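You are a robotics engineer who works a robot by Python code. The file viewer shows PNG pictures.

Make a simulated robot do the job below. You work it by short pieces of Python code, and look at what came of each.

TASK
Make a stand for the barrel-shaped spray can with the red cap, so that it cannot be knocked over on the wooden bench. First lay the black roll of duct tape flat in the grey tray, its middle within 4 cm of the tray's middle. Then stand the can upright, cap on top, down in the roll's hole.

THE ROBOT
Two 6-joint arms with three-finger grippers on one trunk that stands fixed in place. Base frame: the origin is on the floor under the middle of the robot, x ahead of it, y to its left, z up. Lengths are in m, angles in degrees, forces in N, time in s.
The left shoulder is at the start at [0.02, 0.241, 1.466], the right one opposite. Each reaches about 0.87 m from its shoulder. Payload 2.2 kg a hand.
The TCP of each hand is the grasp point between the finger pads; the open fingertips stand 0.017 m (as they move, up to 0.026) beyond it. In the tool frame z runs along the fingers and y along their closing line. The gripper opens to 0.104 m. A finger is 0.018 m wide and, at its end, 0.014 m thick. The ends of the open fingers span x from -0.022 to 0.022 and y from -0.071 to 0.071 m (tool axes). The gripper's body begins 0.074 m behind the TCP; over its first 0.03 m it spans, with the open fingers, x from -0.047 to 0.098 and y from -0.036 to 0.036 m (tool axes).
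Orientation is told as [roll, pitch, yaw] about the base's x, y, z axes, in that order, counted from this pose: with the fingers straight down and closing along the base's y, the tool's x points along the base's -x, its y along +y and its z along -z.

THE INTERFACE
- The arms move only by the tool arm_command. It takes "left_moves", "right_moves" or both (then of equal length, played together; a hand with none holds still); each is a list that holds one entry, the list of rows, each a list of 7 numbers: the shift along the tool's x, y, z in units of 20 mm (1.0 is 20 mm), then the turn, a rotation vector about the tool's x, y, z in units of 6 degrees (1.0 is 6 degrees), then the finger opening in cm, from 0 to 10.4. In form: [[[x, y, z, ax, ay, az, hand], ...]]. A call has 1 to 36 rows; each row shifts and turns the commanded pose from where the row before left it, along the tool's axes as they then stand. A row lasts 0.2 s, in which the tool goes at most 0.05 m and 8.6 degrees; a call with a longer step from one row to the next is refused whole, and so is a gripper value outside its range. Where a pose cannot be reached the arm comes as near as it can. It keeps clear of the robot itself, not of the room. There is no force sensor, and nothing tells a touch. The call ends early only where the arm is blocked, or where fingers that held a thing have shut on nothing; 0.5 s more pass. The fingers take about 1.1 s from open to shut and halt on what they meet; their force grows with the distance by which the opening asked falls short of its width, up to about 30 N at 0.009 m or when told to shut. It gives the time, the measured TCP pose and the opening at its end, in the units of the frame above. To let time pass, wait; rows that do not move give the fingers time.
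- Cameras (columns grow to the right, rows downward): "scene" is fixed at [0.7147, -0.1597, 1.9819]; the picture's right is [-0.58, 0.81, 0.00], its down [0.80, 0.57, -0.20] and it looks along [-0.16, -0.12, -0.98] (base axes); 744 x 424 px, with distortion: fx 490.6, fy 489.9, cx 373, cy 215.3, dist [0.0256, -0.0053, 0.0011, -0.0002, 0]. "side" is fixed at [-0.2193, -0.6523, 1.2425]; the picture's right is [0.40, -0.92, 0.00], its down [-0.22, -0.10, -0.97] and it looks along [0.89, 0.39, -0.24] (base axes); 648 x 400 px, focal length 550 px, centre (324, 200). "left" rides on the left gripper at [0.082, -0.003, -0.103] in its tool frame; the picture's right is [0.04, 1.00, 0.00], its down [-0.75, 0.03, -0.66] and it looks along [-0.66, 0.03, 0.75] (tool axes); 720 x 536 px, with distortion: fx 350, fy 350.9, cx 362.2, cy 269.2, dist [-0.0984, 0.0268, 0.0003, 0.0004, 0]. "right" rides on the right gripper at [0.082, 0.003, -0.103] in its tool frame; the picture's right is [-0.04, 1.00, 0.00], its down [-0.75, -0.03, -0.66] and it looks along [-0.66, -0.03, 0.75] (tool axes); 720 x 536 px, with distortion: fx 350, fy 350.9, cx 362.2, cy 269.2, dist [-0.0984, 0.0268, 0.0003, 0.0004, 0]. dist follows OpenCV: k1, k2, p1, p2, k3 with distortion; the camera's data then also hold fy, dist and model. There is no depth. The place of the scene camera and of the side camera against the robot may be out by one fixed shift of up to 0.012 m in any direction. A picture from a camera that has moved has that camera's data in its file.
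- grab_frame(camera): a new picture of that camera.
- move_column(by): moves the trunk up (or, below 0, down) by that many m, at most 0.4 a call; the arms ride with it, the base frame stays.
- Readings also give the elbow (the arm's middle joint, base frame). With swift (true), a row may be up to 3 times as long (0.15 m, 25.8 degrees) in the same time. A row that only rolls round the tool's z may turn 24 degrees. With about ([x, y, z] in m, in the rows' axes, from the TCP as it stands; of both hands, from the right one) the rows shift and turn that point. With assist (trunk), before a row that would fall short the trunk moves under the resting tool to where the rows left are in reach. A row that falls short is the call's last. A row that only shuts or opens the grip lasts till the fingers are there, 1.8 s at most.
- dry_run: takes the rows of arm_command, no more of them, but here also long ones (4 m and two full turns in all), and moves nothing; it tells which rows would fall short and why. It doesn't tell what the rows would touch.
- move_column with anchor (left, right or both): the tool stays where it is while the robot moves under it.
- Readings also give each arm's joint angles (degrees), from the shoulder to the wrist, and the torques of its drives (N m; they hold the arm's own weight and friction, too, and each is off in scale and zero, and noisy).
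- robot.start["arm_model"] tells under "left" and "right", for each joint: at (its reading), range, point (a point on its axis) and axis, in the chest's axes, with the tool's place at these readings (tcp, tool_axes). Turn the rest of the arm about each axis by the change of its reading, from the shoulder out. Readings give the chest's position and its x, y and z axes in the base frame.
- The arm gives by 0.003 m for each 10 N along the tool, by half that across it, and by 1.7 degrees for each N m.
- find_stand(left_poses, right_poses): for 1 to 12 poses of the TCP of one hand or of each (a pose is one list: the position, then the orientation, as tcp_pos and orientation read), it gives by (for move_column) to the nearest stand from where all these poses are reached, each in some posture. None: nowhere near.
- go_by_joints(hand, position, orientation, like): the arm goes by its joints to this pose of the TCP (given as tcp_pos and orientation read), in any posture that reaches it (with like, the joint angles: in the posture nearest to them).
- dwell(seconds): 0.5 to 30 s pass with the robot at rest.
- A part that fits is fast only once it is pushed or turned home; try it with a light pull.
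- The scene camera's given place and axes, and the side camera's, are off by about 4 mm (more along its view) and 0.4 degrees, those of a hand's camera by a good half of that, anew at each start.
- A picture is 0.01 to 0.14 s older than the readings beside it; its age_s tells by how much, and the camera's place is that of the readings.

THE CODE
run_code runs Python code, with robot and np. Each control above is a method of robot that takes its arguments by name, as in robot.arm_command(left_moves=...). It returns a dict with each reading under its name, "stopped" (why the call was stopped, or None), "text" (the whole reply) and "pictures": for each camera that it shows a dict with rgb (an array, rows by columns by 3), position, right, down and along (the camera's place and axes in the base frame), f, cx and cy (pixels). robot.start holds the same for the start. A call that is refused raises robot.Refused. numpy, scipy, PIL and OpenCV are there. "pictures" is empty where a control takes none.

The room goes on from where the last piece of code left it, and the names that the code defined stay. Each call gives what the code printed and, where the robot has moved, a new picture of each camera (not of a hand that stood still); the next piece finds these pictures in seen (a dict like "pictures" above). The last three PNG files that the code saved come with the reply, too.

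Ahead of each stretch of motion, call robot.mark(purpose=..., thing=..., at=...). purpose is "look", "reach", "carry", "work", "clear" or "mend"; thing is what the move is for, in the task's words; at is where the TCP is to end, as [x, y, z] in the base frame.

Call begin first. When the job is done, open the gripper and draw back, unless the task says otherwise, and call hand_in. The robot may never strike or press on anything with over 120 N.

Request:
begin()

```text
The code runs in /workdir/runs/start0.
t: 0.0
left_tcp_pos: [0.6139, 0.2404, 1.1309]
left_orientation: [0.1, 0.0, 0.0]
left_width: 0.1039
left_joint angles: [50.4, 0.0, 0.0, 58.5, -0.1, -108.8, -0.1]
left_joint torques: [22.2, -0.9, -0.35, 8.64, 0.02, -0.13, -0.06]
left_elbow: [0.3064, 0.2408, 1.2703]
right_tcp_pos: [0.3067, -0.4548, 1.099]
right_orientation: [0.1, 0.0, 0.0]
right_width: 0.1039
right_joint angles: [-21.6, 79.8, 0.0, 119.0, 70.6, -75.9, 29.5]
right_joint torques: [8.19, 13.38, -1.16, 3.29, 0.05, -0.03, -0.11]
right_elbow: [0.0259, -0.5782, 1.398]
trunk travel left (down, up): [-0.657, 0.084]
chest position: [0.0009, -0.0012, 1.4654]
chest axes: [[1.0, 0.0, -0.0019], [0.0, 1.0, 0.0001], [0.0019, -0.0001, 1.0]]
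at 0 s; pictures: scene, right, left, side
```

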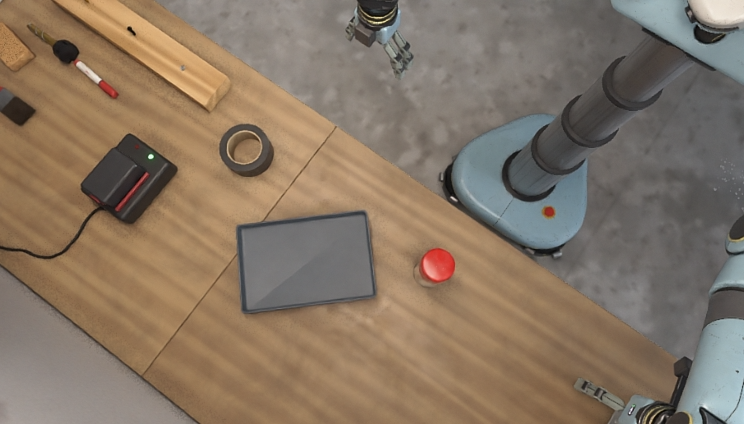

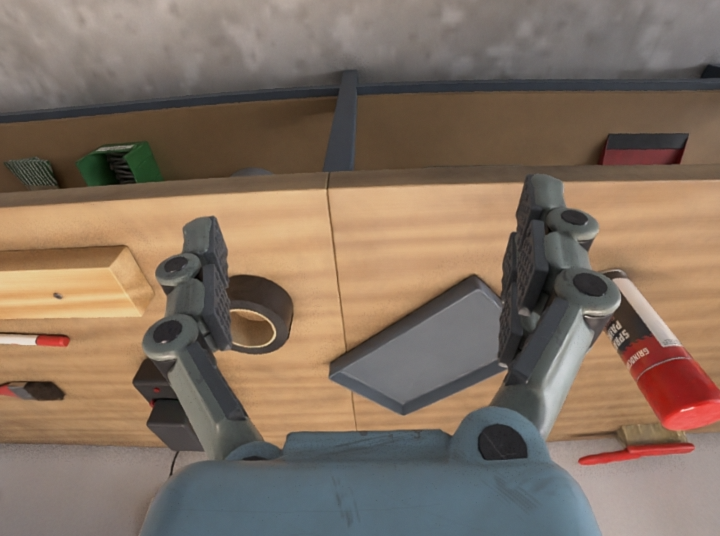

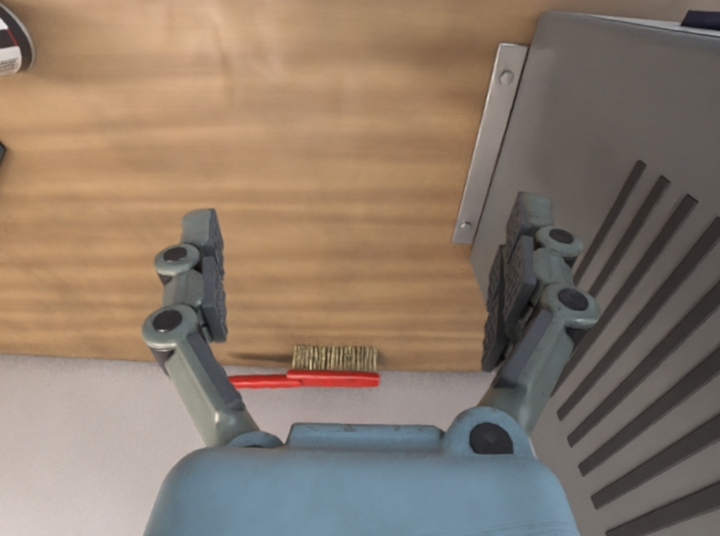

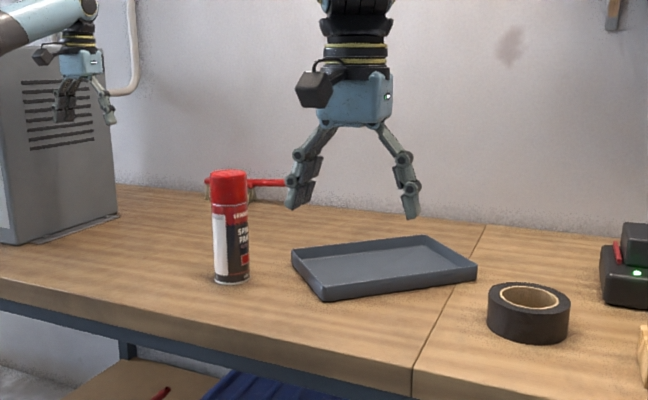

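```python
import numpy as np, cv2
from PIL import Image
S=robot.start
print(S.keys())
for k,p in S['pictures'].items():
    print(k,{a:(b if a!='rgb' else b.shape) for a,b in p.items()})
print(S['arm_model'])
def zoom(p,box,s,name):
    im=Image.fromarray(p['rgb'].astype(np.uint8)).crop(box)
    im=im.resize((im.width*s,im.height*s),Image.BICUBIC); im.save(name)
P=S['pictures']
zoom(P['scene'],(200,100,480,330),4,'a.png')
zoom(P['side'],(190,150,600,360),3,'b.png')
zoom(P['right'],(200,230,720,470),3,'c.png')
```

```text
dict_keys(['stopped', 'text', 't', 'left_tcp_pos', 'left_orientation', 'left_width', 'left_joint angles', 'left_joint torques', 'left_elbow', 'right_tcp_pos', 'right_orientation', 'right_width', 'right_joint angles', 'right_joint torques', 'right_elbow', 'trunk travel left (down, up)', 'chest position', 'chest axes', 'pictures', 'arm_model'])
scene {'position': array([ 0.7147, -0.1597,  1.9819]), 'right': array([-0.5844,  0.8115,  0.    ]), 'down': array([ 0.7956,  0.5729, -0.1971]), 'along': array([-0.16  , -0.1152, -0.9804]), 'f': 490.6, 'cx': 373.0, 'cy': 215.3, 'fy': 489.9, 'dist': array([ 0.0256, -0.0053,  0.0011, -0.0002,  0.    ]), 'model': 'radial', 'age_s': 0.043, 'rgb': (424, 744, 3)}
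right {'position': array([ 0.2233, -0.4515,  1.2013]), 'right': array([ 4.130e-02,  9.991e-01, -4.000e-04]), 'down': array([ 0.7548, -0.0309,  0.6553]), 'along': array([ 0.6546, -0.0274, -0.7554]), 'f': 350.0, 'cx': 362.2, 'cy': 269.2, 'fy': 350.9, 'dist': array([-0.0984,  0.0268,  0.0003,  0.0004,  0.    ]), 'model': 'radial', 'age_s': 0.021, 'rgb': (536, 720, 3)}
left {'position': array([0.5319, 0.2385, 1.2343]), 'right': array([-3.770e-02,  9.993e-01,  9.000e-04]), 'down': array([0.7542, 0.0279, 0.656 ]), 'along': array([ 0.6555,  0.0254, -0.7548]), 'f': 350.0, 'cx': 362.2, 'cy': 269.2, 'fy': 350.9, 'dist': array([-0.0984,  0.0268,  0.0003,  0.0004,  0.    ]), 'model': 'radial', 'age_s': 0.049, 'rgb': (536, 720, 3)}
side {'position': array([-0.2193, -0.6523,  1.2425]), 'right': array([ 0.3989, -0.917 ,  0.    ]), 'down': array([-0.2246, -0.0977, -0.9695]), 'along': array([ 0.8891,  0.3868, -0.2449]), 'f': 549.5, 'cx': 324.0, 'cy': 200.0, 'age_s': 0.026, 'rgb': (400, 648, 3)}
{'left': {'at': [50.39, -0.03, 0.0, 58.55, -0.07, -108.85, -0.07], 'range': [[-66.0, 170.0], [-23.0, 147.0], [0.0, 0.0], [2.0, 144.0], [-164.0, 164.0], [-115.0, 115.0], [-172.0, 172.0]], 'point': [[0.0195, 0.1704, 0.0002], [0.0195, 0.2414, 0.0002], [0.0988, 0.2413, -0.0654], [0.3034, 0.2412, -0.195], [0.4091, 0.2411, -0.1909], [0.6128, 0.2411, -0.1209], [0.613, 0.2411, -0.1759]], 'axis': [[0.0, -1.0, 0.0001], [0.6372, 0.0001, 0.7707], [0.0, 0.0, 0.0], [-0.0005, -1.0, 0.0005], [-0.9457, 0.0003, -0.325], [-0.0001, -1.0, -0.0006], [-0.002, -0.0006, 1.0]], 'slides': [False, False, False, False, False, False, False], 'tcp': [0.6133, 0.2412, -0.333], 'tool_axes': [[-1.0, 0.0013, -0.002], [0.0013, 1.0, 0.0006], [0.002, 0.0006, -1.0]]}, 'right': {'at': [-21.57, 79.82, 0.0, 118.99, 70.59, -75.93, 29.46], 'range':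 [[-66.0, 170.0], [-23.0, 147.0], [0.0, 0.0], [2.0, 144.0], [-164.0, 164.0], [-115.0, 115.0], [-172.0, 172.0]], 'point': [[0.0195, -0.17, 0.0003], [0.0195, -0.241, 0.0003], [0.0128, -0.3423, -0.0166], [0.0255, -0.5788, -0.0672], [0.1232, -0.5566, -0.1015], [0.3052, -0.4539, -0.1536], [0.3053, -0.4539, -0.2086]], 'axis': [[0.0, -1.0, 0.0001], [-0.9301, 0.0001, 0.3673], [0.0, 0.0, 0.0], [0.3615, -0.1765, 0.9155], [0.845, 0.4771, -0.2416], [0.4918, -0.8707, 0.001], [0.0018, -0.0001, -1.0]], 'slides': [False, False, False, False, False, False, False], 'tcp': [0.3056, -0.4539, -0.3657], 'tool_axes': [[-1.0, 0.0, -0.0018], [0.0, 1.0, -0.0001], [0.0018, -0.0001, -1.0]]}}
at 0 s; pictures: a.png, b.png, c.png
```

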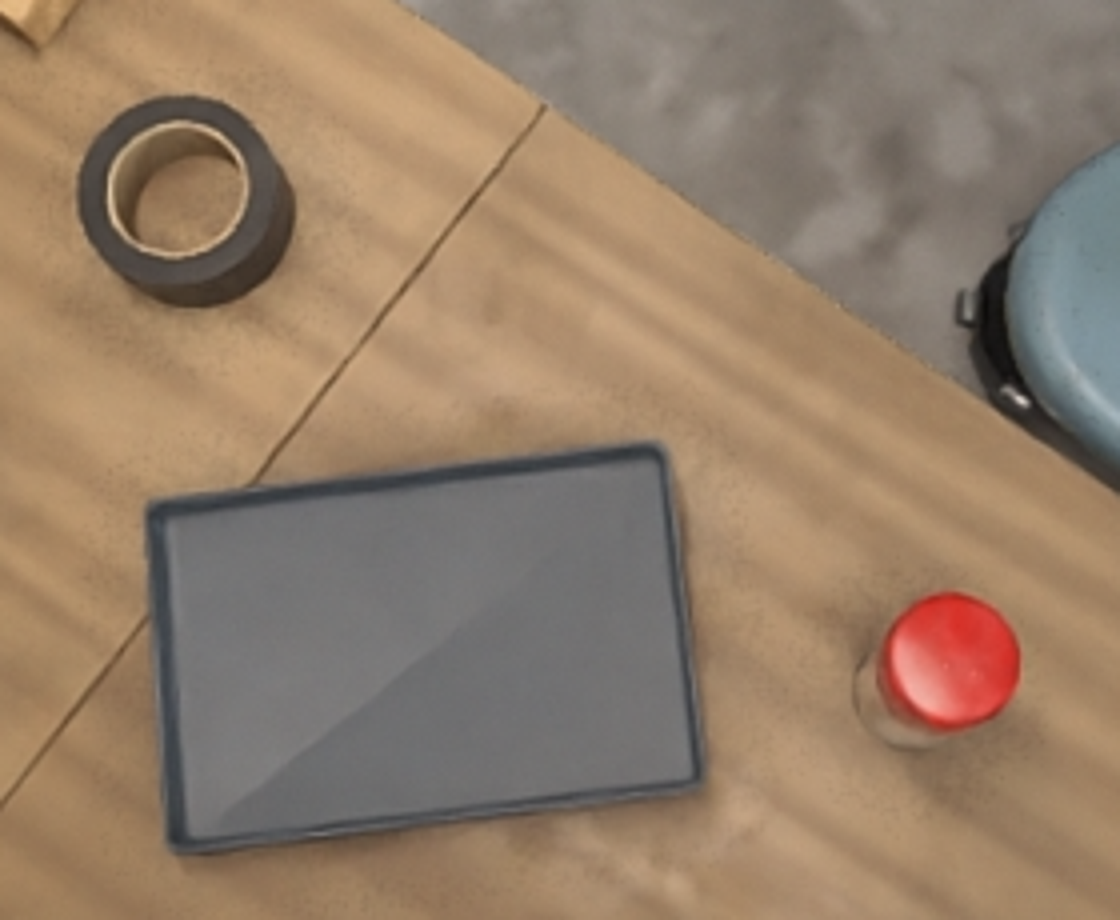

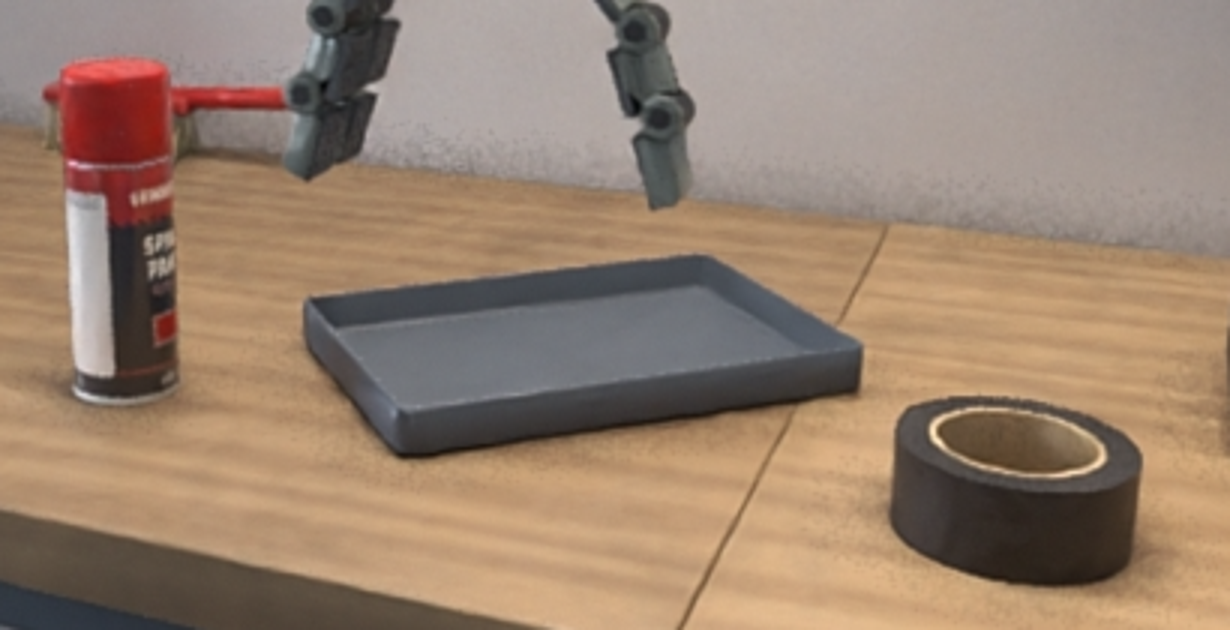

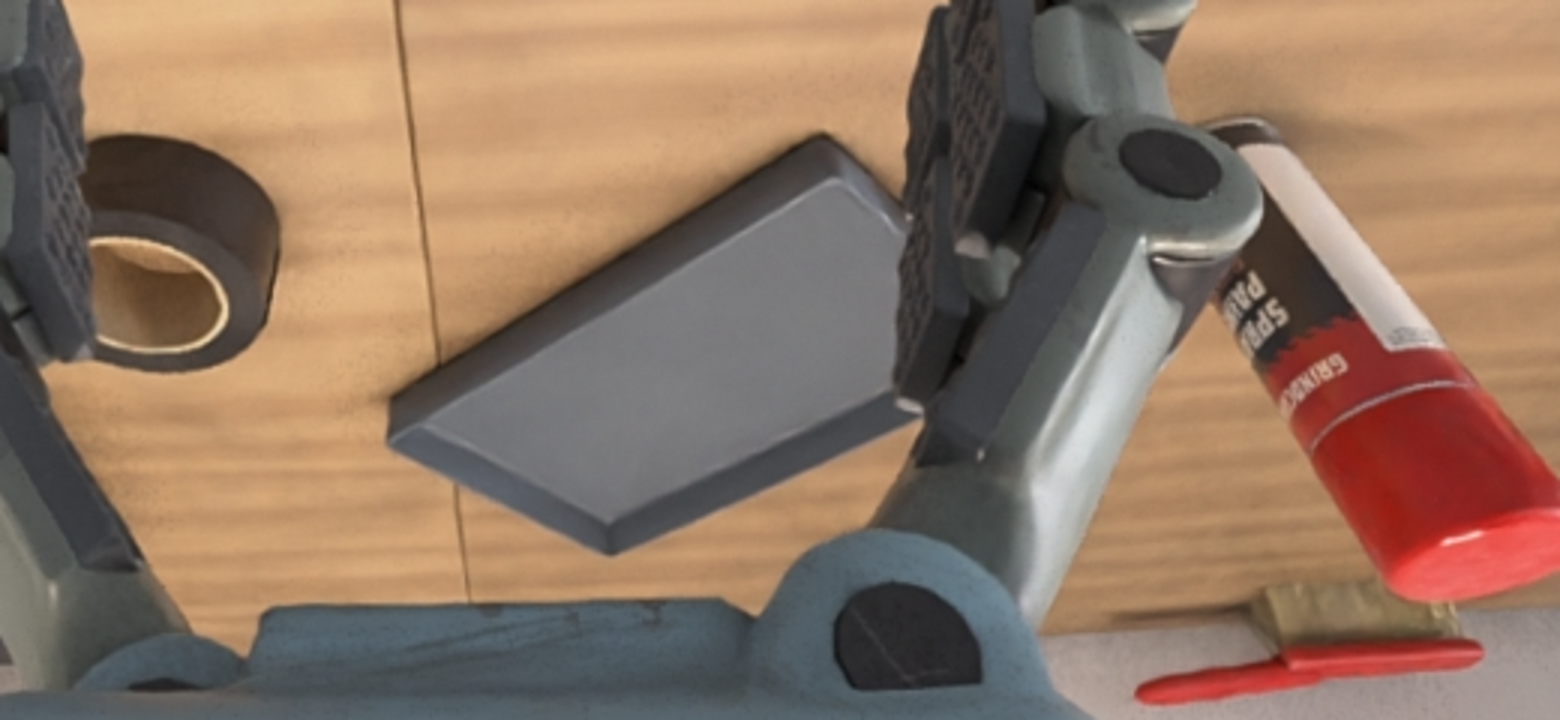

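```python
def K(p): return np.array([[p['f'],0,p['cx']],[0,p.get('fy',p['f']),p['cy']],[0,0,1.]])
def D(p): return np.array(p.get('dist',np.zeros(5)),float)
def Rc(p): return np.array([p['right'],p['down'],p['along']])
def ray(p,u,v):
    n=cv2.undistortPoints(np.array([[[u,v]]],float),K(p),D(p))[0,0]
    d=Rc(p).T@np.array([n[0],n[1],1.]); return np.array(p['position']),d/np.linalg.norm(d)
def proj(p,X):
    X=np.atleast_2d(np.array(X,float)); c=(X-p['position'])@Rc(p).T
    uv,_=cv2.projectPoints(c,np.zeros(3),np.zeros(3),K(p),D(p)); return uv[:,0]
def tri(obs):
    A=np.zeros((3,3));b=np.zeros(3);rs=[ray(*o) for o in obs]
    for o,d in rs:
        M=np.eye(3)-np.outer(d,d);A+=M;b+=M@o
    X=np.linalg.solve(A,b)
    return X.round(4),[round(float(np.linalg.norm(np.cross(X-o,d))),4) for o,d in rs]
def onz(p,u,v,z):
    o,d=ray(p,u,v); return o+d*(z-o[2])/d[2]
sc=lambda x,y:(P['scene'],200+(x+.5)/4-.5,100+(y+.5)/4-.5)
sd=lambda x,y:(P['side'],190+(x+.5)/3-.5,150+(y+.5)/3-.5)
rr=lambda x,y:(P['right'],200+(x+.5)/3-.5,230+(y+.5)/3-.5)
# tray rim corners
print('c near', tri([sc(665,443),sd(401,412),rr(835,178)]))
print('c right', tri([sc(148,505),sd(862,346),rr(389,440)]))
print('c far', tri([sc(171,853),sd(706,254),rr(610,553)]))
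print('c left', tri([sc(704,788),sd(305,299)]))
print('roll top', tri([sc(179,189),sd(1018,441)]))
print('roll top', tri([sc(179,189),sd(1018,441),rr(135,295)]))
print('cap top', tri([sc(953,660),sd(115,68),rr(1490,555)]))
print('seam front', tri([sc(545,104),(P['side'],411.5,372),(P['right'],328.5,173)]))
print('seam back', tri([(P['scene'],142,376),sd(886,226)]))
print('tray bottom near', tri([sd(403,457),rr(822,133)]))
print('tray bottom right', tri([sd(859,391),rr(390,401)]))
```

```text
c near (array([ 0.5382, -0.3152,  0.8854]), [0.0071, 0.0062, 0.0022])
c right (array([ 0.7365, -0.5293,  0.8842]), [0.0037, 0.0071, 0.004])
c far (array([ 0.881 , -0.3995,  0.8822]), [0.0059, 0.0083, 0.004])
c left (array([ 0.6839, -0.1827,  0.8866]), [0.0066, 0.0066])
roll top (array([ 0.5822, -0.6253,  0.9066]), [0.0054, 0.0054])
roll top (array([ 0.5813, -0.6252,  0.9047]), [0.0046, 0.0065, 0.0027])
cap top (array([ 0.5712, -0.119 ,  1.0516]), [0.0061, 0.0075, 0.0043])
seam front (array([ 0.3982, -0.4989,  0.8506]), [0.0037, 0.0087, 0.0092])
seam back (array([ 1.1171, -0.4962,  0.8531]), [0.0037, 0.0037])
tray bottom near (array([ 0.5286, -0.3232,  0.8668]), [0.0034, 0.0034])
tray bottom right (array([ 0.7372, -0.5318,  0.8573]), [0.0041, 0.0041])
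at 0 s; pictures: none, as the robot has not moved
```

```python
zoom(P['scene'],(330,0,430,90),8,'a.png')
zoom(P['side'],(270,100,440,230),6,'b.png')
zoom(P['scene'],(560,350,720,424),6,'c.png')
for poses in ([[0.54,-0.60,0.885,0,0,0]],[[0.665,-0.35,0.885,0,0,0]],[[0.71,-0.355,0.99,0,0,0]],[[0.71,-0.355,0.99,0,-20,0]],[[0.71,-0.355,0.99,0,20,0]],[[0.71,-0.355,0.99,0,-45,0]],[[0.71,-0.31,0.885,0,-25,0]]):
    try:
        r=robot.find_stand(right_poses=poses); print(poses,r['text'])
    except Exception as e: print(poses,e)
```

```text
[[0.54, -0.6, 0.885, 0, 0, 0]] by: -0.5
[[0.665, -0.35, 0.885, 0, 0, 0]] by: None
[[0.71, -0.355, 0.99, 0, 0, 0]] by: None
[[0.71, -0.355, 0.99, 0, -20, 0]] by: -0.4
[[0.71, -0.355, 0.99, 0, 20, 0]] by: None
[[0.71, -0.355, 0.99, 0, -45, 0]] by: -0.3
[[0.71, -0.31, 0.885, 0, -25, 0]] by: -0.4
at 0 s; pictures: scene, side, a.png, b.png, c.png
```

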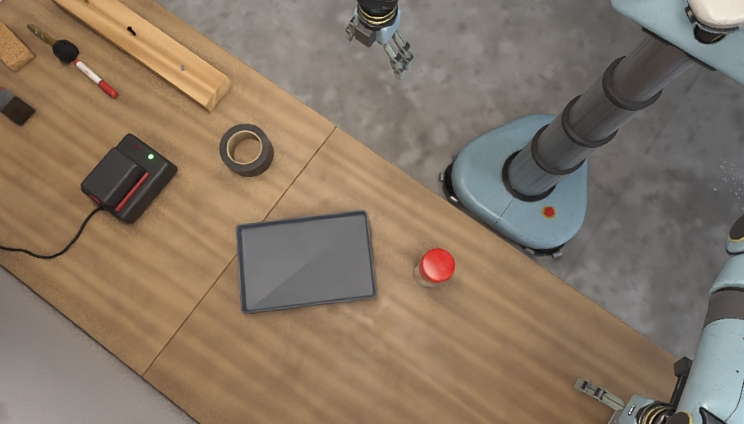

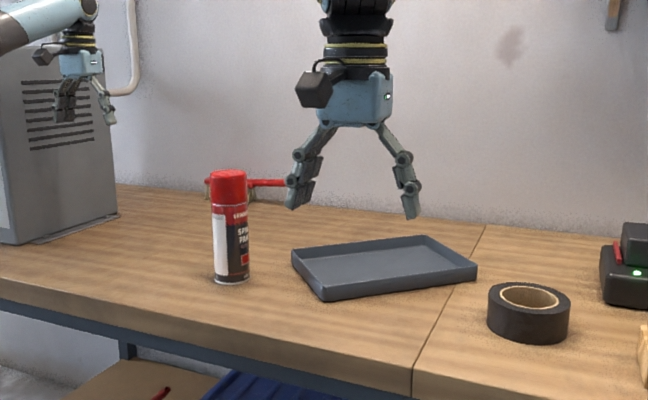

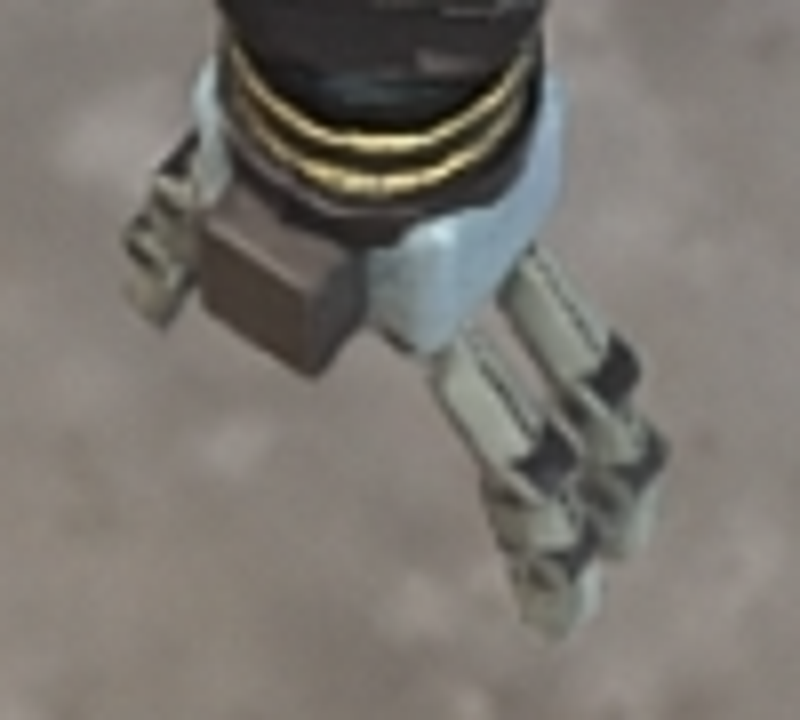

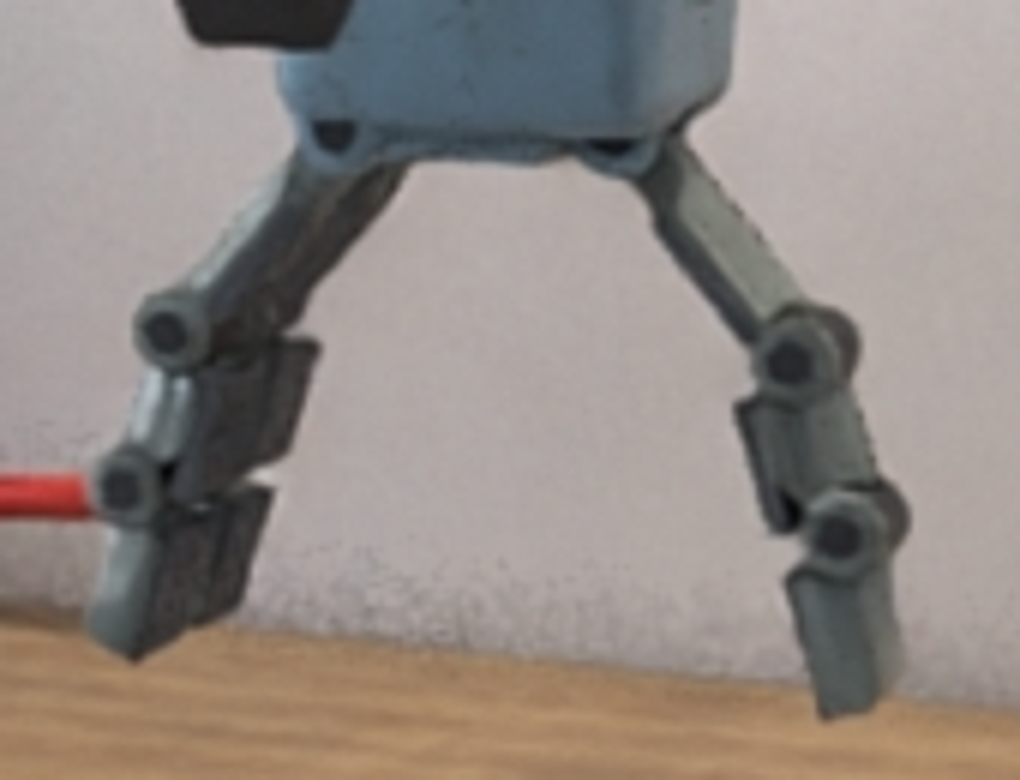

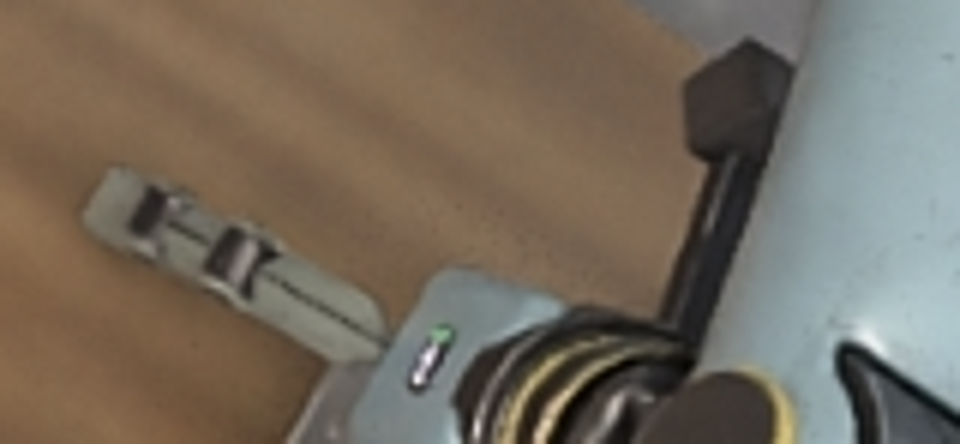

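```python
from scipy.spatial.transform import Rotation as Rot, Slerp
from scipy.optimize import least_squares
R0=np.diag([-1.,1,-1])
def ori2R(o): return Rot.from_euler('xyz',o,degrees=True).as_matrix()@R0
def R2ori(R): return Rot.from_matrix(R@R0).as_euler('xyz',degrees=True)
def adj(p,x):
    # x: shift in camera axes (3), rotvec in camera axes (3)
    q=dict(p); R=Rc(p); q['position']=np.array(p['position'])+R.T@x[:3]
    Rn=Rot.from_rotvec(x[3:6]).as_matrix().T@R
    q['right'],q['down'],q['along']=Rn; return q
pts={
'cn':[('scene',)+sc(665,443),('side',)+sd(401,412),('right',)+rr(835,178)],
'cr':[('scene',)+sc(148,505),('side',)+sd(862,346),('right',)+rr(389,440)],
'cf':[('scene',)+sc(171,853),('side',)+sd(706,254),('right',)+rr(610,553)],
'cl':[('scene',)+sc(704,788),('side',)+sd(305,299)],
'roll':[('scene',)+sc(179,189),('side',)+sd(1018,440)],
'cap':[('scene',)+sc(953,660),('side',)+sd(115,68),('right',)+rr(1490,555)],
'sf':[('scene',)+sc(545,104),('side',P['side'],412,370),('right',P['right'],328.5,173)],
'sb':[('scene',P['scene'],142,376),('side',)+sd(886,226)],
}
names=list(pts); cams=['scene','side','right']
sig={'scene':[.007]*3+[np.radians(.3)]*3,'side':[.007]*3+[np.radians(.3)]*3,'right':[.002]*3+[np.radians(.2)]*3}
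def res(x):
    C={c:x[6*i:6*i+6] for i,c in enumerate(cams)}; X=x[18:].reshape(-1,3); r=[]
    for c in cams: r+=list(C[c]/sig[c])
    for n,Xi in zip(names,X):
        for c,p,u,v in pts[n]:
            w=.15 if (n=='sf' and c=='right') else (.4 if (n=='cap' and c=='right') else 1)
            r+=list((proj(adj(p,C[c]),Xi)[0]-[u,v])/.8*w)
    z=X[:4,2]; r+=list((z-z.mean())/.0005); r.append((X[6,2]-X[7,2])/.001)
    return np.array(r)
x0=np.r_[np.zeros(18),np.concatenate([tri([o[1:] for o in pts[n]])[0] for n in names])]
s=least_squares(res,x0); print(s.cost); CAL={c:s.x[6*i:6*i+6] for i,c in enumerate(cams)}
for c in cams: print(c,(Rc(P[c]).T@CAL[c][:3]).round(4),np.degrees(CAL[c][3:]).round(2))
for n,Xi in zip(names,s.x[18:].reshape(-1,3)): print(n,Xi.round(4))
print('tray mid',s.x[18:30].reshape(4,3).mean(0))
for uv in [(498,43),(452,242),(527,47),(472,250)]: print('machine foot',onz(P['left'],*uv,.855).round(3))
AM=S['arm_model']['right']
def fk(q,chest):
    T=np.eye(4); pp=[]
    for i in range(7):
        a=np.array(AM['axis'][i]);p=np.array(AM['point'][i]); pp.append(T[:3,:3]@p+T[:3,3]+chest)
        if np.linalg.norm(a)<.5: continue
        R=Rot.from_rotvec(a/np.linalg.norm(a)*np.radians(q[i]-AM['at'][i])).as_matrix()
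        M=np.eye(4);M[:3,:3]=R;M[:3,3]=p-R@p;T=T@M
    return T[:3,:3]@AM['tcp']+T[:3,3]+chest, T[:3,:3]@np.array(AM['tool_axes']).T, pp
def ik(pos,ori,chest,q0):
    R=ori2R(ori);idx=[0,1,3,4,5,6];rg=np.array(AM['range'])[idx]
    def f(y):
        q=np.zeros(7);q[idx]=y;p,Rr,_=fk(q,chest)
        return np.r_[p-pos,.2*Rot.from_matrix(Rr@R.T).as_rotvec()]*1000
    s=least_squares(f,np.array(q0)[idx],bounds=(rg[:,0],rg[:,1]));q=np.zeros(7);q[idx]=s.x
    return q,np.linalg.norm(s.fun)
for dz in (-.16,-.19):
    ch=np.array(S['chest position'])+[0,0,dz]; q=[30,30,0,60,0,-70,0]
    for pos,o in [([.555,-.578,.965],[0,-20,0]),([.581,-.578,.895],[0,-20,0]),([.581,-.578,.95],[0,-20,0]),([.694,-.311,.95],[0,-20,20]),([.694,-.311,.897],[0,-20,20]),([.49,-.16,1.0],[0,-60,25]),([.571,-.119,.975],[0,-60,25]),([.571,-.119,.975],[0,-60,45]),([.71,-.355,1.05],[0,-60,0]),([.71,-.355,.977],[0,-60,0]),([.71,-.355,.977],[0,-60,20])]:
        q,e=ik(pos,o,ch,q);print(dz,pos,o,q.round(0),round(e,1),fk(q,ch)[2][3].round(2))
```

```text
8.577000522893366
scene [ 0.0042 -0.003  -0.004 ] [-0.04 -0.09 -0.03]
side [-0.0056  0.0023 -0.0055] [ 0.01 -0.09  0.01]
right [0.0001 0.0001 0.0008] [-0.11 -0.   -0.01]
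cn [ 0.5433 -0.3137  0.8789]
cr [ 0.7423 -0.5291  0.8789]
cf [ 0.8855 -0.3986  0.8788]
cl [ 0.6868 -0.1812  0.8789]
roll [ 0.5873 -0.6259  0.8992]
cap [ 0.5738 -0.1172  1.0482]
sf [ 0.4069 -0.4992  0.8469]
sb [ 1.1228 -0.4955  0.8468]
tray mid [ 0.71448192 -0.35564392  0.87888296]
machine foot [0.572 0.37  0.855]
machine foot [0.808 0.371 0.855]
machine foot [0.573 0.399 0.855]
machine foot [0.821 0.402 0.855]
-0.16 [0.555, -0.578, 0.965] [0, -20, 0] [ 34.  42.   0.  65.  41. -85. -16.] 0.0 [ 0.19 -0.47  1.11]
-0.16 [0.581, -0.578, 0.895] [0, -20, 0] [ 39.  35.   0.  47.  35. -74. -24.] 0.0 [ 0.22 -0.44  1.11]
-0.16 [0.581, -0.578, 0.95] [0, -20, 0] [ 40.  38.   0.  55.  36. -82. -21.] 0.0 [ 0.22 -0.45  1.12]
-0.16 [0.694, -0.311, 0.95] [0, -20, 20] [ 53.   9.   0.  46.  14. -81. -26.] 0.0 [ 0.31 -0.3   1.13]
-0.16 [0.694, -0.311, 0.897] [0, -20, 20] [ 54.   9.   0.  35.  15. -72. -29.] 0.0 [ 0.31 -0.29  1.13]
-0.16 [0.49, -0.16, 1.0] [0, -60, 25] [ -2.  -1.   0. 124.  23. -67. -24.] 0.0 [ 0.04 -0.23  0.96]
-0.16 [0.571, -0.119, 0.975] [0, -60, 25] [  9.  -9.   0. 106.  18. -61. -29.] 0.0 [ 0.1  -0.19  0.98]
-0.16 [0.571, -0.119, 0.975] [0, -60, 45] [ 15.   1.   0.  99.  42. -69. -44.] 0.0 [ 0.14 -0.25  0.98]
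-0.16 [0.71, -0.355, 1.05] [0, -60, 0] [ 33.  16.   0.  82.  17. -55.  -3.] 0.0 [ 0.23 -0.33  1.05]
-0.16 [0.71, -0.355, 0.977] [0, -60, 0] [ 30.  14.   0.  74.  18. -45.  -6.] 0.0 [ 0.21 -0.33  1.03]
-0.16 [0.71, -0.355, 0.977] [0, -60, 20] [ 34.  20.   0.  65.  51. -49. -39.] 0.0 [ 0.23 -0.36  1.06]
-0.19 [0.555, -0.578, 0.965] [0, -20, 0] [ 35.  43.   0.  68.  41. -89. -15.] 0.0 [ 0.19 -0.48  1.09]
-0.19 [0.581, -0.578, 0.895] [0, -20, 0] [ 39.  37.   0.  52.  35. -78. -22.] 0.0 [ 0.22 -0.45  1.08]
-0.19 [0.581, -0.578, 0.95] [0, -20, 0] [ 41.  39.   0.  58.  36. -86. -19.] 0.0 [ 0.22 -0.46  1.09]
-0.19 [0.694, -0.311, 0.95] [0, -20, 20] [ 54.   9.   0.  49.  14. -86. -26.] 0.0 [ 0.31 -0.3   1.1 ]
-0.19 [0.694, -0.311, 0.897] [0, -20, 20] [ 53.   9.   0.  42.  14. -77. -27.] 0.0 [ 0.31 -0.3   1.1 ]
-0.19 [0.49, -0.16, 1.0] [0, -60, 25] [  1.  -2.   0. 127.  22. -73. -21.] 0.0 [ 0.06 -0.23  0.93]
-0.19 [0.571, -0.119, 0.975] [0, -60, 25] [ 11. -10.   0. 109.  16. -66. -27.] 0.0 [ 0.11 -0.18  0.95]
-0.19 [0.571, -0.119, 0.975] [0, -60, 45] [ 17.   1.   0. 102.  41. -73. -40.] 0.0 [ 0.15 -0.25  0.96]
-0.19 [0.71, -0.355, 1.05] [0, -60, 0] [ 36.  16.   0.  84.  17. -60.  -2.] 0.0 [ 0.24 -0.34  1.03]
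-0.19 [0.71, -0.355, 0.977] [0, -60, 0] [ 31.  15.   0.  78.  17. -49.  -4.] 0.0 [ 0.22 -0.33  1.01]
-0.19 [0.71, -0.355, 0.977] [0, -60, 20] [ 35.  21.   0.  69.  49. -52. -35.] 0.0 [ 0.23 -0.37  1.03]
at 0 s; pictures: none, as the robot has not moved
```

```python
from scipy.interpolate import CubicSpline
st={'pos':np.array(S['right_tcp_pos']),'R':ori2R(S['right_orientation']),'w':10.4,'q':S['right_joint angles'],'chest':np.array(S['chest position'])}
def upd(r):
    st['pos']=np.array(r['right_tcp_pos']);st['R']=ori2R(r['right_orientation']);st['q']=r['right_joint angles'];st['chest']=np.array(r['chest position'])
    print(r['text'])
def bez(C,t):
    C=[np.array(c,float) for c in C]
    while len(C)>1: C=[(1-t)*a+t*b for a,b in zip(C[:-1],C[1:])]
    return C[0]
def path(ctrl,ori,n,w,p0=None,Rs=None,w0=None,rs=(0,1),ws=(0,1)):
    p0=st['pos'] if p0 is None else p0; Rs=st['R'] if Rs is None else Rs; w0=st['w'] if w0 is None else w0
    C=[p0]+list(ctrl); tt=np.linspace(0,1,300); pp=np.array([bez(C,t) for t in tt])
    L=np.r_[0,np.cumsum(np.linalg.norm(np.diff(pp,axis=0),axis=1))]+tt*1e-9
    Re=Rs if ori is None else ori2R(ori)
    sl=Slerp([0,1],Rot.from_matrix([Rs,Re])); out=[]
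    for i in range(1,n+1):
        s=.5-.5*np.cos(np.pi*i/n)
        a=np.clip((s-rs[0])/(rs[1]-rs[0]),0,1); b=np.clip((s-ws[0])/(ws[1]-ws[0]),0,1)
        out.append((bez(C,np.interp(s*L[-1],L,tt)),sl(a).as_matrix(),w0+(w-w0)*b))
    return out
def rows(wp):
    p,R=st['pos'],st['R'];o=[]
    for p1,R1,w in wp:
        o.append([float(v) for v in np.r_[R.T@(p1-p)/.02,np.degrees(Rot.from_matrix(R.T@R1).as_rotvec())/6,w]]);p,R=p1,R1
    return o
def check(wp,verbose=True):
    q=st['q']
    if verbose:
        for p,R,w in wp:
            q,e=ik(p,R2ori(R),st['chest'],q);print(p.round(3),R2ori(R).round(0),round(w,1),q.round(0),round(e,1))
    o=np.array(rows(wp));print('max step',np.linalg.norm(o[:,:3],axis=1).max()*.02,np.linalg.norm(o[:,3:6],axis=1).max()*6)
    print(robot.dry_run(right_moves=[rows(wp)])['text'])
def go(wp):
    r=robot.arm_command(right_moves=[rows(wp)]);st['w']=wp[-1][2];upd(r);print('aim',wp[-1][0].round(4),R2ori(wp[-1][1]).round(1),'stopped',r['stopped']);return r
wp=path([[.44,-.49,1.12],[.557,-.579,1.135]],[0,-20,0],12,5.2)
check(wp)
```

```text
[ 0.311 -0.456  1.1  ] [ 0. -0. -0.] 10.3 [-19.  77.   0. 118.  69. -79.  28.] 0.0
[ 0.325 -0.46   1.102] [ 0. -1. -0.] 10.1 [-14.  72.   0. 116.  67. -84.  25.] 0.0
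[ 0.346 -0.466  1.105] [ 0. -3. -0.] 9.6 [ -9.  66.   0. 113.  64. -89.  21.] 0.0
[ 0.373 -0.476  1.109] [ 0. -5. -0.] 9.1 [ -2.  61.   0. 109.  60. -92.  16.] 0.0
[ 0.405 -0.489  1.114] [ 0. -7. -0.] 8.5 [  4.  56.   0. 104.  56. -94.  11.] 0.0
[ 0.438 -0.504  1.119] [  0. -10.  -0.] 7.8 [ 11.  52.   0.  97.  52. -95.   6.] 0.0
[ 0.47  -0.521  1.123] [  0. -13.  -0.] 7.1 [ 17.  49.   0.  90.  49. -94.   0.] 0.0
[ 0.499 -0.539  1.127] [  0. -15.  -0.] 6.5 [ 22.  46.   0.  83.  46. -93.  -5.] 0.0
[ 0.524 -0.555  1.131] [  0. -17.  -0.] 6.0 [ 27.  44.   0.  76.  44. -90.  -9.] 0.0
[ 0.542 -0.568  1.133] [  0. -19.  -0.] 5.5 [ 31.  43.   0.  71.  42. -88. -13.] 0.0
[ 0.553 -0.576  1.135] [  0. -20.  -0.] 5.3 [ 34.  42.   0.  67.  41. -87. -15.] 0.0
[ 0.557 -0.579  1.135] [ -0. -20.   0.] 5.2 [ 35.  42.   0.  65.  41. -86. -16.] 0.0
max step 0.03669247387544927 2.588222474035372
every row is in reach
at 0 s; pictures: scene, side
```

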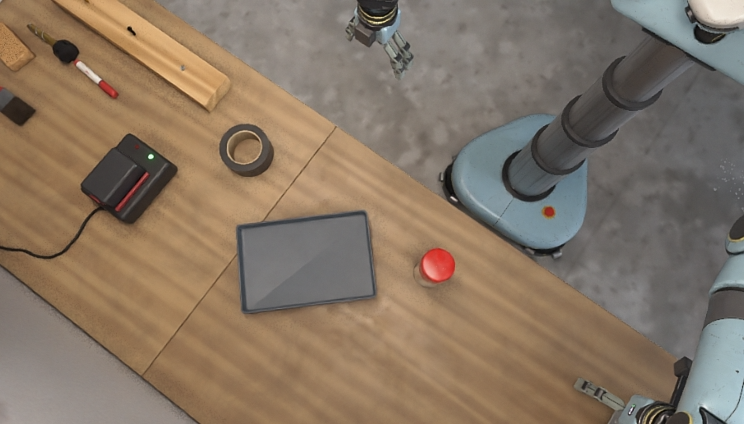

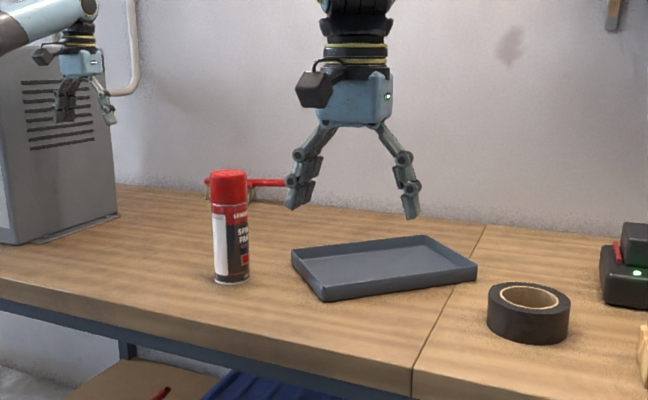

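```python
robot.mark(purpose="reach",thing="black roll of duct tape",at=[.584,-.579,.890])
r1=go(wp)
print(r1['pictures'].keys())
r2=robot.move_column(by=-0.17); upd(r2); print(r2['stopped'])
```

```text
t: 3.5
left_tcp_pos: [0.6136, 0.2402, 1.131]
left_orientation: [0.1, 0.0, 0.0]
left_width: 0.1039
left_joint angles: [50.3, -0.1, 0.0, 58.7, -0.1, -108.9, -0.1]
left_joint torques: [22.13, -0.66, -0.55, 8.44, 0.03, -0.09, -0.11]
left_elbow: [0.3064, 0.2408, 1.2703]
right_tcp_pos: [0.5562, -0.5791, 1.1346]
right_orientation: [-0.3, -19.9, -0.1]
right_width: 0.0522
right_joint angles: [34.6, 42.3, 0.0, 66.1, 40.5, -86.5, -15.8]
right_joint torques: [18.64, 12.13, -0.48, 8.17, 0.35, 0.48, -0.15]
right_elbow: [0.1907, -0.472, 1.2758]
right joints allow a turn about the tool's z of: [180.0, -150.0]
trunk travel left (down, up): [-0.657, 0.084]
chest position: [0.001, -0.0012, 1.4654]
chest axes: [[1.0, 0.0, -0.0019], [0.0, 1.0, 0.0001], [0.0019, -0.0001, 1.0]]
aim [ 0.557 -0.579  1.135] [ -0. -20.   0.] stopped None
dict_keys([])
t: 6.2
left_tcp_pos: [0.6145, 0.2417, 0.962]
left_orientation: [0.1, 0.0, 0.0]
left_width: 0.1039
left_joint angles: [50.6, 0.0, 0.0, 60.9, -0.1, -110.1, -0.1]
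left_joint torques: [22.06, -1.31, -0.48, 8.64, 0.0, -0.17, -0.04]
left_elbow: [0.3058, 0.241, 1.0943]
right_tcp_pos: [0.5553, -0.5784, 0.9669]
right_orientation: [-0.3, -19.9, -0.1]
right_width: 0.0522
right_joint angles: [34.6, 43.2, 0.0, 67.6, 41.6, -86.8, -15.0]
right_joint torques: [18.6, 12.16, -1.32, 8.24, 0.11, 0.5, -0.13]
right_elbow: [0.188, -0.4756, 1.1036]
trunk travel left (down, up): [-0.487, 0.254]
chest position: [0.0066, 0.0002, 1.2945]
chest axes: [[0.9997, 0.0, -0.0233], [0.0, 1.0, 0.0001], [0.0233, -0.0001, 0.9997]]
None
at 6 s; pictures: scene, right, left, side
```

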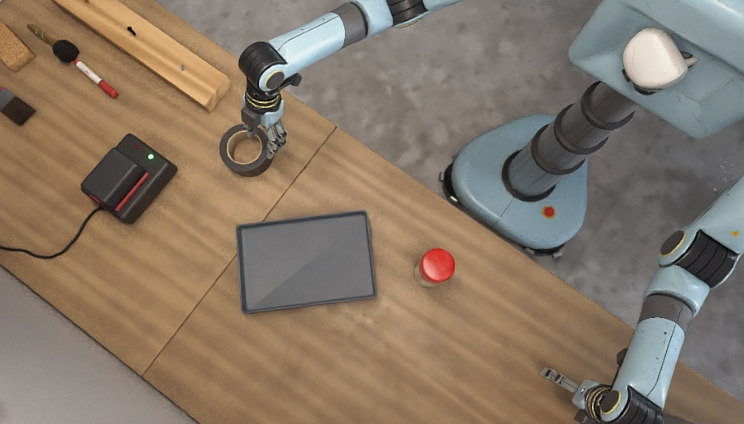

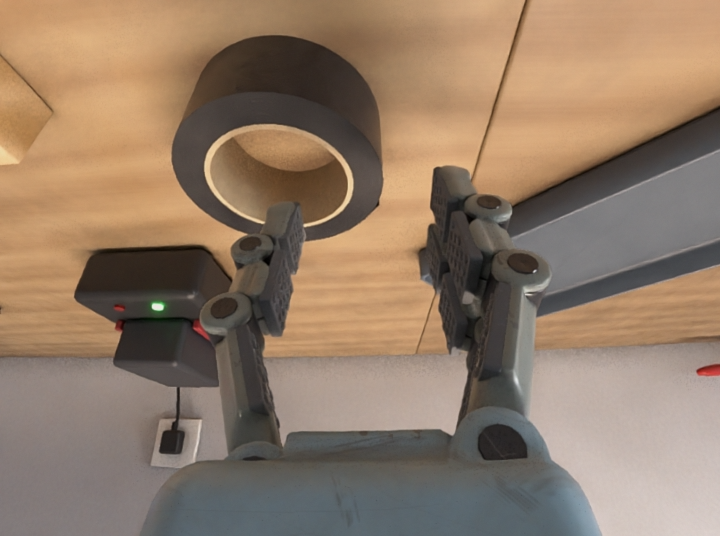

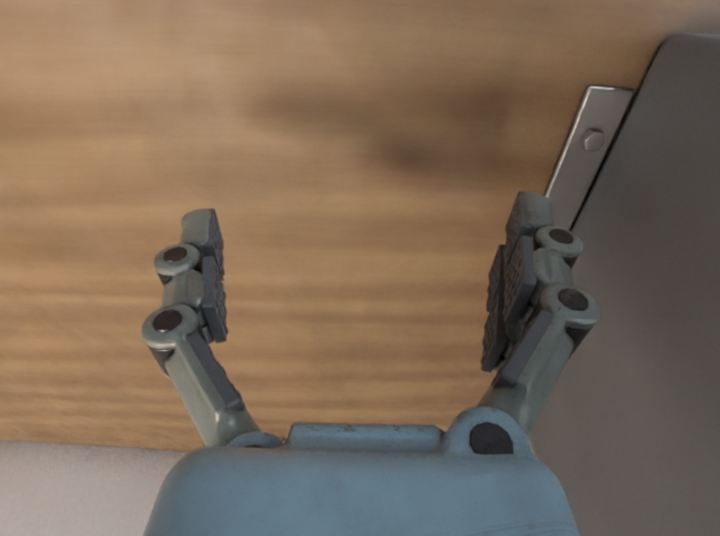

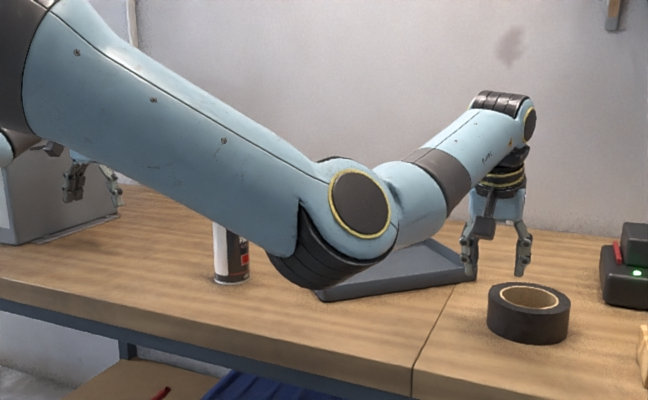

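```python
from scipy.ndimage import map_coordinates, gaussian_filter
P1=dict(seen)
def circ(c,r,a): a=np.radians(np.atleast_1d(a)); return np.c_[c[0]+r*np.cos(a),c[1]+r*np.sin(a),np.full(len(a),c[2])]
def edge(p,c,r,angs,span,sign,pa=None,ch=0,thr=8):
    pa=p if pa is None else pa
    g=gaussian_filter(p['rgb'][...,ch].astype(float),.6); out=[]
    for a in angs:
        u=proj(pa,circ(c,r,a))[0]; t=proj(pa,circ(c,r,a+1))[0]-u; t/=np.linalg.norm(t); n=np.array([t[1],-t[0]])
        if n@(proj(pa,circ(c,r+.001,a))[0]-u)<0:n=-n
        s=np.arange(-span,span,.1); q=u+s[:,None]*n; v=map_coordinates(g,[q[:,1],q[:,0]],order=3,mode='nearest'); d=sign*np.gradient(v,s); i=d.argmax()
        if d[i]>thr and 0<i<len(s)-1: out.append(q[i])
    return np.array(out)
def fitc(p,uv,z):
    X=np.array([onz(p,*u,z) for u in uv]); s=least_squares(lambda x:np.linalg.norm(X[:,:2]-x[:2],axis=1)-x[2],np.r_[X[:,:2].mean(0),.04],loss='soft_l1',f_scale=.0003); return s.x,np.median(abs(s.fun))
def draw(p,box,s,name,sets):
    im=np.array(Image.fromarray(p['rgb'].astype(np.uint8)).crop(box).resize(((box[2]-box[0])*s,(box[3]-box[1])*s),Image.BICUBIC))
    for uv,col in sets:
        for u,v in uv: cv2.circle(im,(int(round((u-box[0]+.5)*s-.5)),int(round((v-box[1]+.5)*s-.5))),1,col,-1)
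    Image.fromarray(im).save(name)
x,_=fitc(P1['right'],[(205,168),(272,124),(353,183),(320,224),(235,212)],.898);print(x)
E={}
E['r1']=(P1['right'],'right',edge(P1['right'],[x[0],x[1],.898],x[2],range(25,340,6),4,-1,thr=25))
c0=[.5873,-.6259,.8992]
E['sc']=(P['scene'],'scene',edge(P['scene'],c0,.04,range(0,360,10),2.5,-1,adj(P['scene'],CAL['scene']),thr=20))
E['sd']=(P['side'],'side',edge(P['side'],c0,.04,range(0,360,10),2.5,-1,adj(P['side'],CAL['side']),thr=20))
E['r0']=(P['right'],'right',edge(P['right'],c0,.04,range(-20,180,10),3,-1,adj(P['right'],CAL['right']),thr=20))
for k,(p,c,uv) in E.items():
    for z in (.894,.898,.902): print(k,len(uv),z,fitc(adj(p,CAL[c]),uv,z))
def res2(x):
    r=list(res(x[:-1])); C={c:x[6*i:6*i+6] for i,c in enumerate(cams)}; cc=x[18+12:18+15]
    for k,(p,c,uv) in E.items():
        pa=adj(p,C[c]); X=np.array([onz(pa,*u,cc[2]) for u in uv])
        r+=list((np.linalg.norm(X[:,:2]-cc[:2],axis=1)-x[-1])/(.0005 if k=='r1' else .003))
    return np.array(r)
s2=least_squares(res2,np.r_[s.x,.04],x_scale=.001);print(s2.cost)
CAL={c:s2.x[6*i:6*i+6] for i,c in enumerate(cams)}
for c in cams: print(c,(Rc(P[c]).T@CAL[c][:3]).round(4),np.degrees(CAL[c][3:]).round(2))
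XX=dict(zip(names,s2.x[18:-1].reshape(-1,3)))
for n in XX: print(n,XX[n].round(4))
print('r',s2.x[-1])
print('flange',tri([(P['left'],499,43),(P1['left'],588,86)]), 'bolt',tri([(P['left'],506.5,78),(P1['left'],593.5,140.5)]))
cc=XX['roll'];pa=adj(P1['right'],CAL['right']);A=np.arange(0,360,3)
draw(P1['right'],(150,20,420,260),4,'a.png',[(E['r1'][2],(255,0,0)),(proj(pa,circ(cc,.0565,A)),(0,255,0)),(proj(pa,circ(cc-[0,0,.048],.0565,A)),(0,255,255)),(proj(pa,circ(cc,.038,A)),(0,0,255)),(proj(pa,circ(cc-[0,0,.048],.038,A)),(0,0,255))])
```

```text
[ 0.59048825 -0.62761011  0.04171128]
r1 52 0.894 (array([ 0.59546138, -0.62991827,  0.04330082]), np.float64(5.97888506049353e-05))
r1 52 0.898 (array([ 0.59120042, -0.62842618,  0.04209265]), np.float64(5.8094502895209704e-05))
r1 52 0.902 (array([ 0.58693945, -0.62693409,  0.04088447]), np.float64(5.640720590615114e-05))
sc 36 0.894 (array([ 0.58708381, -0.62806152,  0.04146799]), np.float64(0.00017769335700034902))
sc 36 0.898 (array([ 0.58757005, -0.62634423,  0.04131498]), np.float64(0.00017705100637255625))
sc 36 0.902 (array([ 0.58805629, -0.62462694,  0.04116196]), np.float64(0.0001764086209150445))
sd 36 0.894 (array([ 0.59954999, -0.62470402,  0.04245241]), np.float64(0.000402080832336206))
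sd 36 0.898 (array([ 0.58993636, -0.62499958,  0.04195772]), np.float64(0.0003974905315916842))
sd 36 0.902 (array([ 0.58032272, -0.62529513,  0.04146302]), np.float64(0.0003927609207574588))
r0 20 0.894 (array([ 0.59506946, -0.62997764,  0.04234633]), np.float64(0.00015056340539109161))
r0 20 0.898 (array([ 0.59024368, -0.62765892,  0.04179621]), np.float64(0.0001487702175840891))
r0 20 0.902 (array([ 0.5854179 , -0.62534021,  0.0412461 ]), np.float64(0.00014697442792681661))
13.194033814968718
scene [ 0.0049 -0.0027 -0.0009] [-0.03 -0.16 -0.04]
side [-0.0071 -0.0002 -0.0023] [-0.08 -0.11 -0.02]
right [-0.0007  0.0002  0.0012] [-0.2 -0.1  0.1]
cn [ 0.544  -0.3145  0.8794]
cr [ 0.7437 -0.5308  0.8793]
cf [ 0.8873 -0.4     0.8792]
cl [ 0.6879 -0.182   0.8793]
roll [ 0.5886 -0.6279  0.9   ]
cap [ 0.5745 -0.1177  1.0492]
sf [ 0.4076 -0.501   0.8474]
sb [ 1.1252 -0.4972  0.8472]
r 0.04162209016256786
flange (array([0.5726, 0.3711, 0.8533]), [0.0003, 0.0003]) bolt (array([0.6019, 0.3847, 0.859 ]), [0.0003, 0.0003])
at 6 s; pictures: a.png
```

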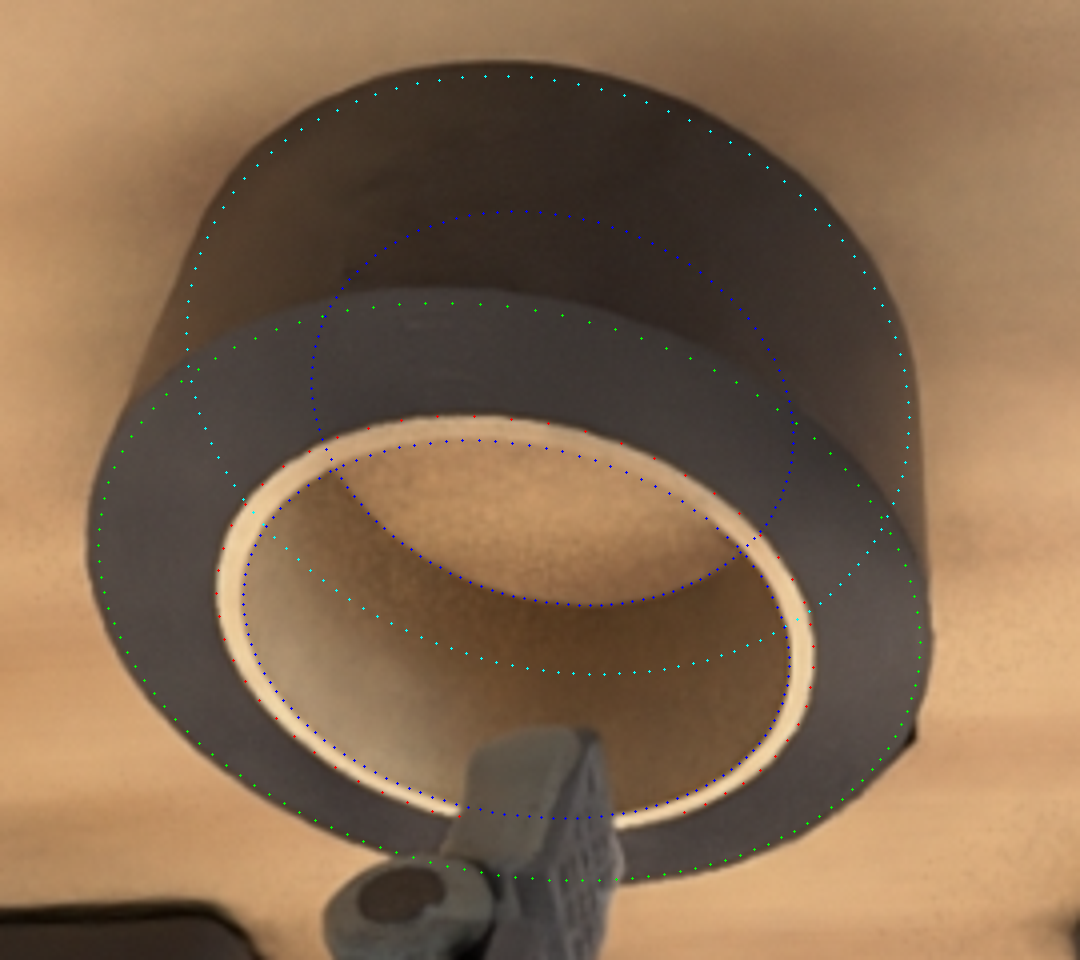

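```python
robot.mark(purpose="reach",thing="black roll of duct tape",at=[.586,-.580,.889])
wp=path([[.586,-.5802,.889]],[0,-20,0],7,5.2)
wp+=[(wp[-1][0],wp[-1][1],0.8)]
r=go(wp)
```

```text
t: 9.0
left_tcp_pos: [0.614, 0.2406, 0.9609]
left_orientation: [0.1, 0.0, 0.0]
left_width: 0.1039
left_joint angles: [50.5, 0.0, 0.0, 60.9, -0.1, -110.1, -0.1]
left_joint torques: [22.38, -0.79, -0.54, 7.95, -0.06, -0.13, -0.02]
left_elbow: [0.3049, 0.2399, 1.0929]
right_tcp_pos: [0.5856, -0.5781, 0.8873]
right_orientation: [0.4, -19.9, 0.4]
right_width: 0.0194
right_joint angles: [40.7, 35.9, 0.0, 47.8, 35.5, -74.6, -24.5]
right_joint torques: [20.8, 10.95, -1.32, 10.15, 0.31, 0.63, -0.12]
right_elbow: [0.2264, -0.4405, 1.0972]
right joints allow a turn about the tool's z of: [190.0, -140.0]
trunk travel left (down, up): [-0.487, 0.254]
chest position: [0.007, -0.0001, 1.2944]
chest axes: [[0.9997, 0.0, -0.0237], [0.0, 1.0, 0.0003], [0.0237, -0.0003, 0.9997]]
aim [ 0.586  -0.5802  0.889 ] [  0. -20.  -0.] stopped None
at 9 s; pictures: scene, right, side
```

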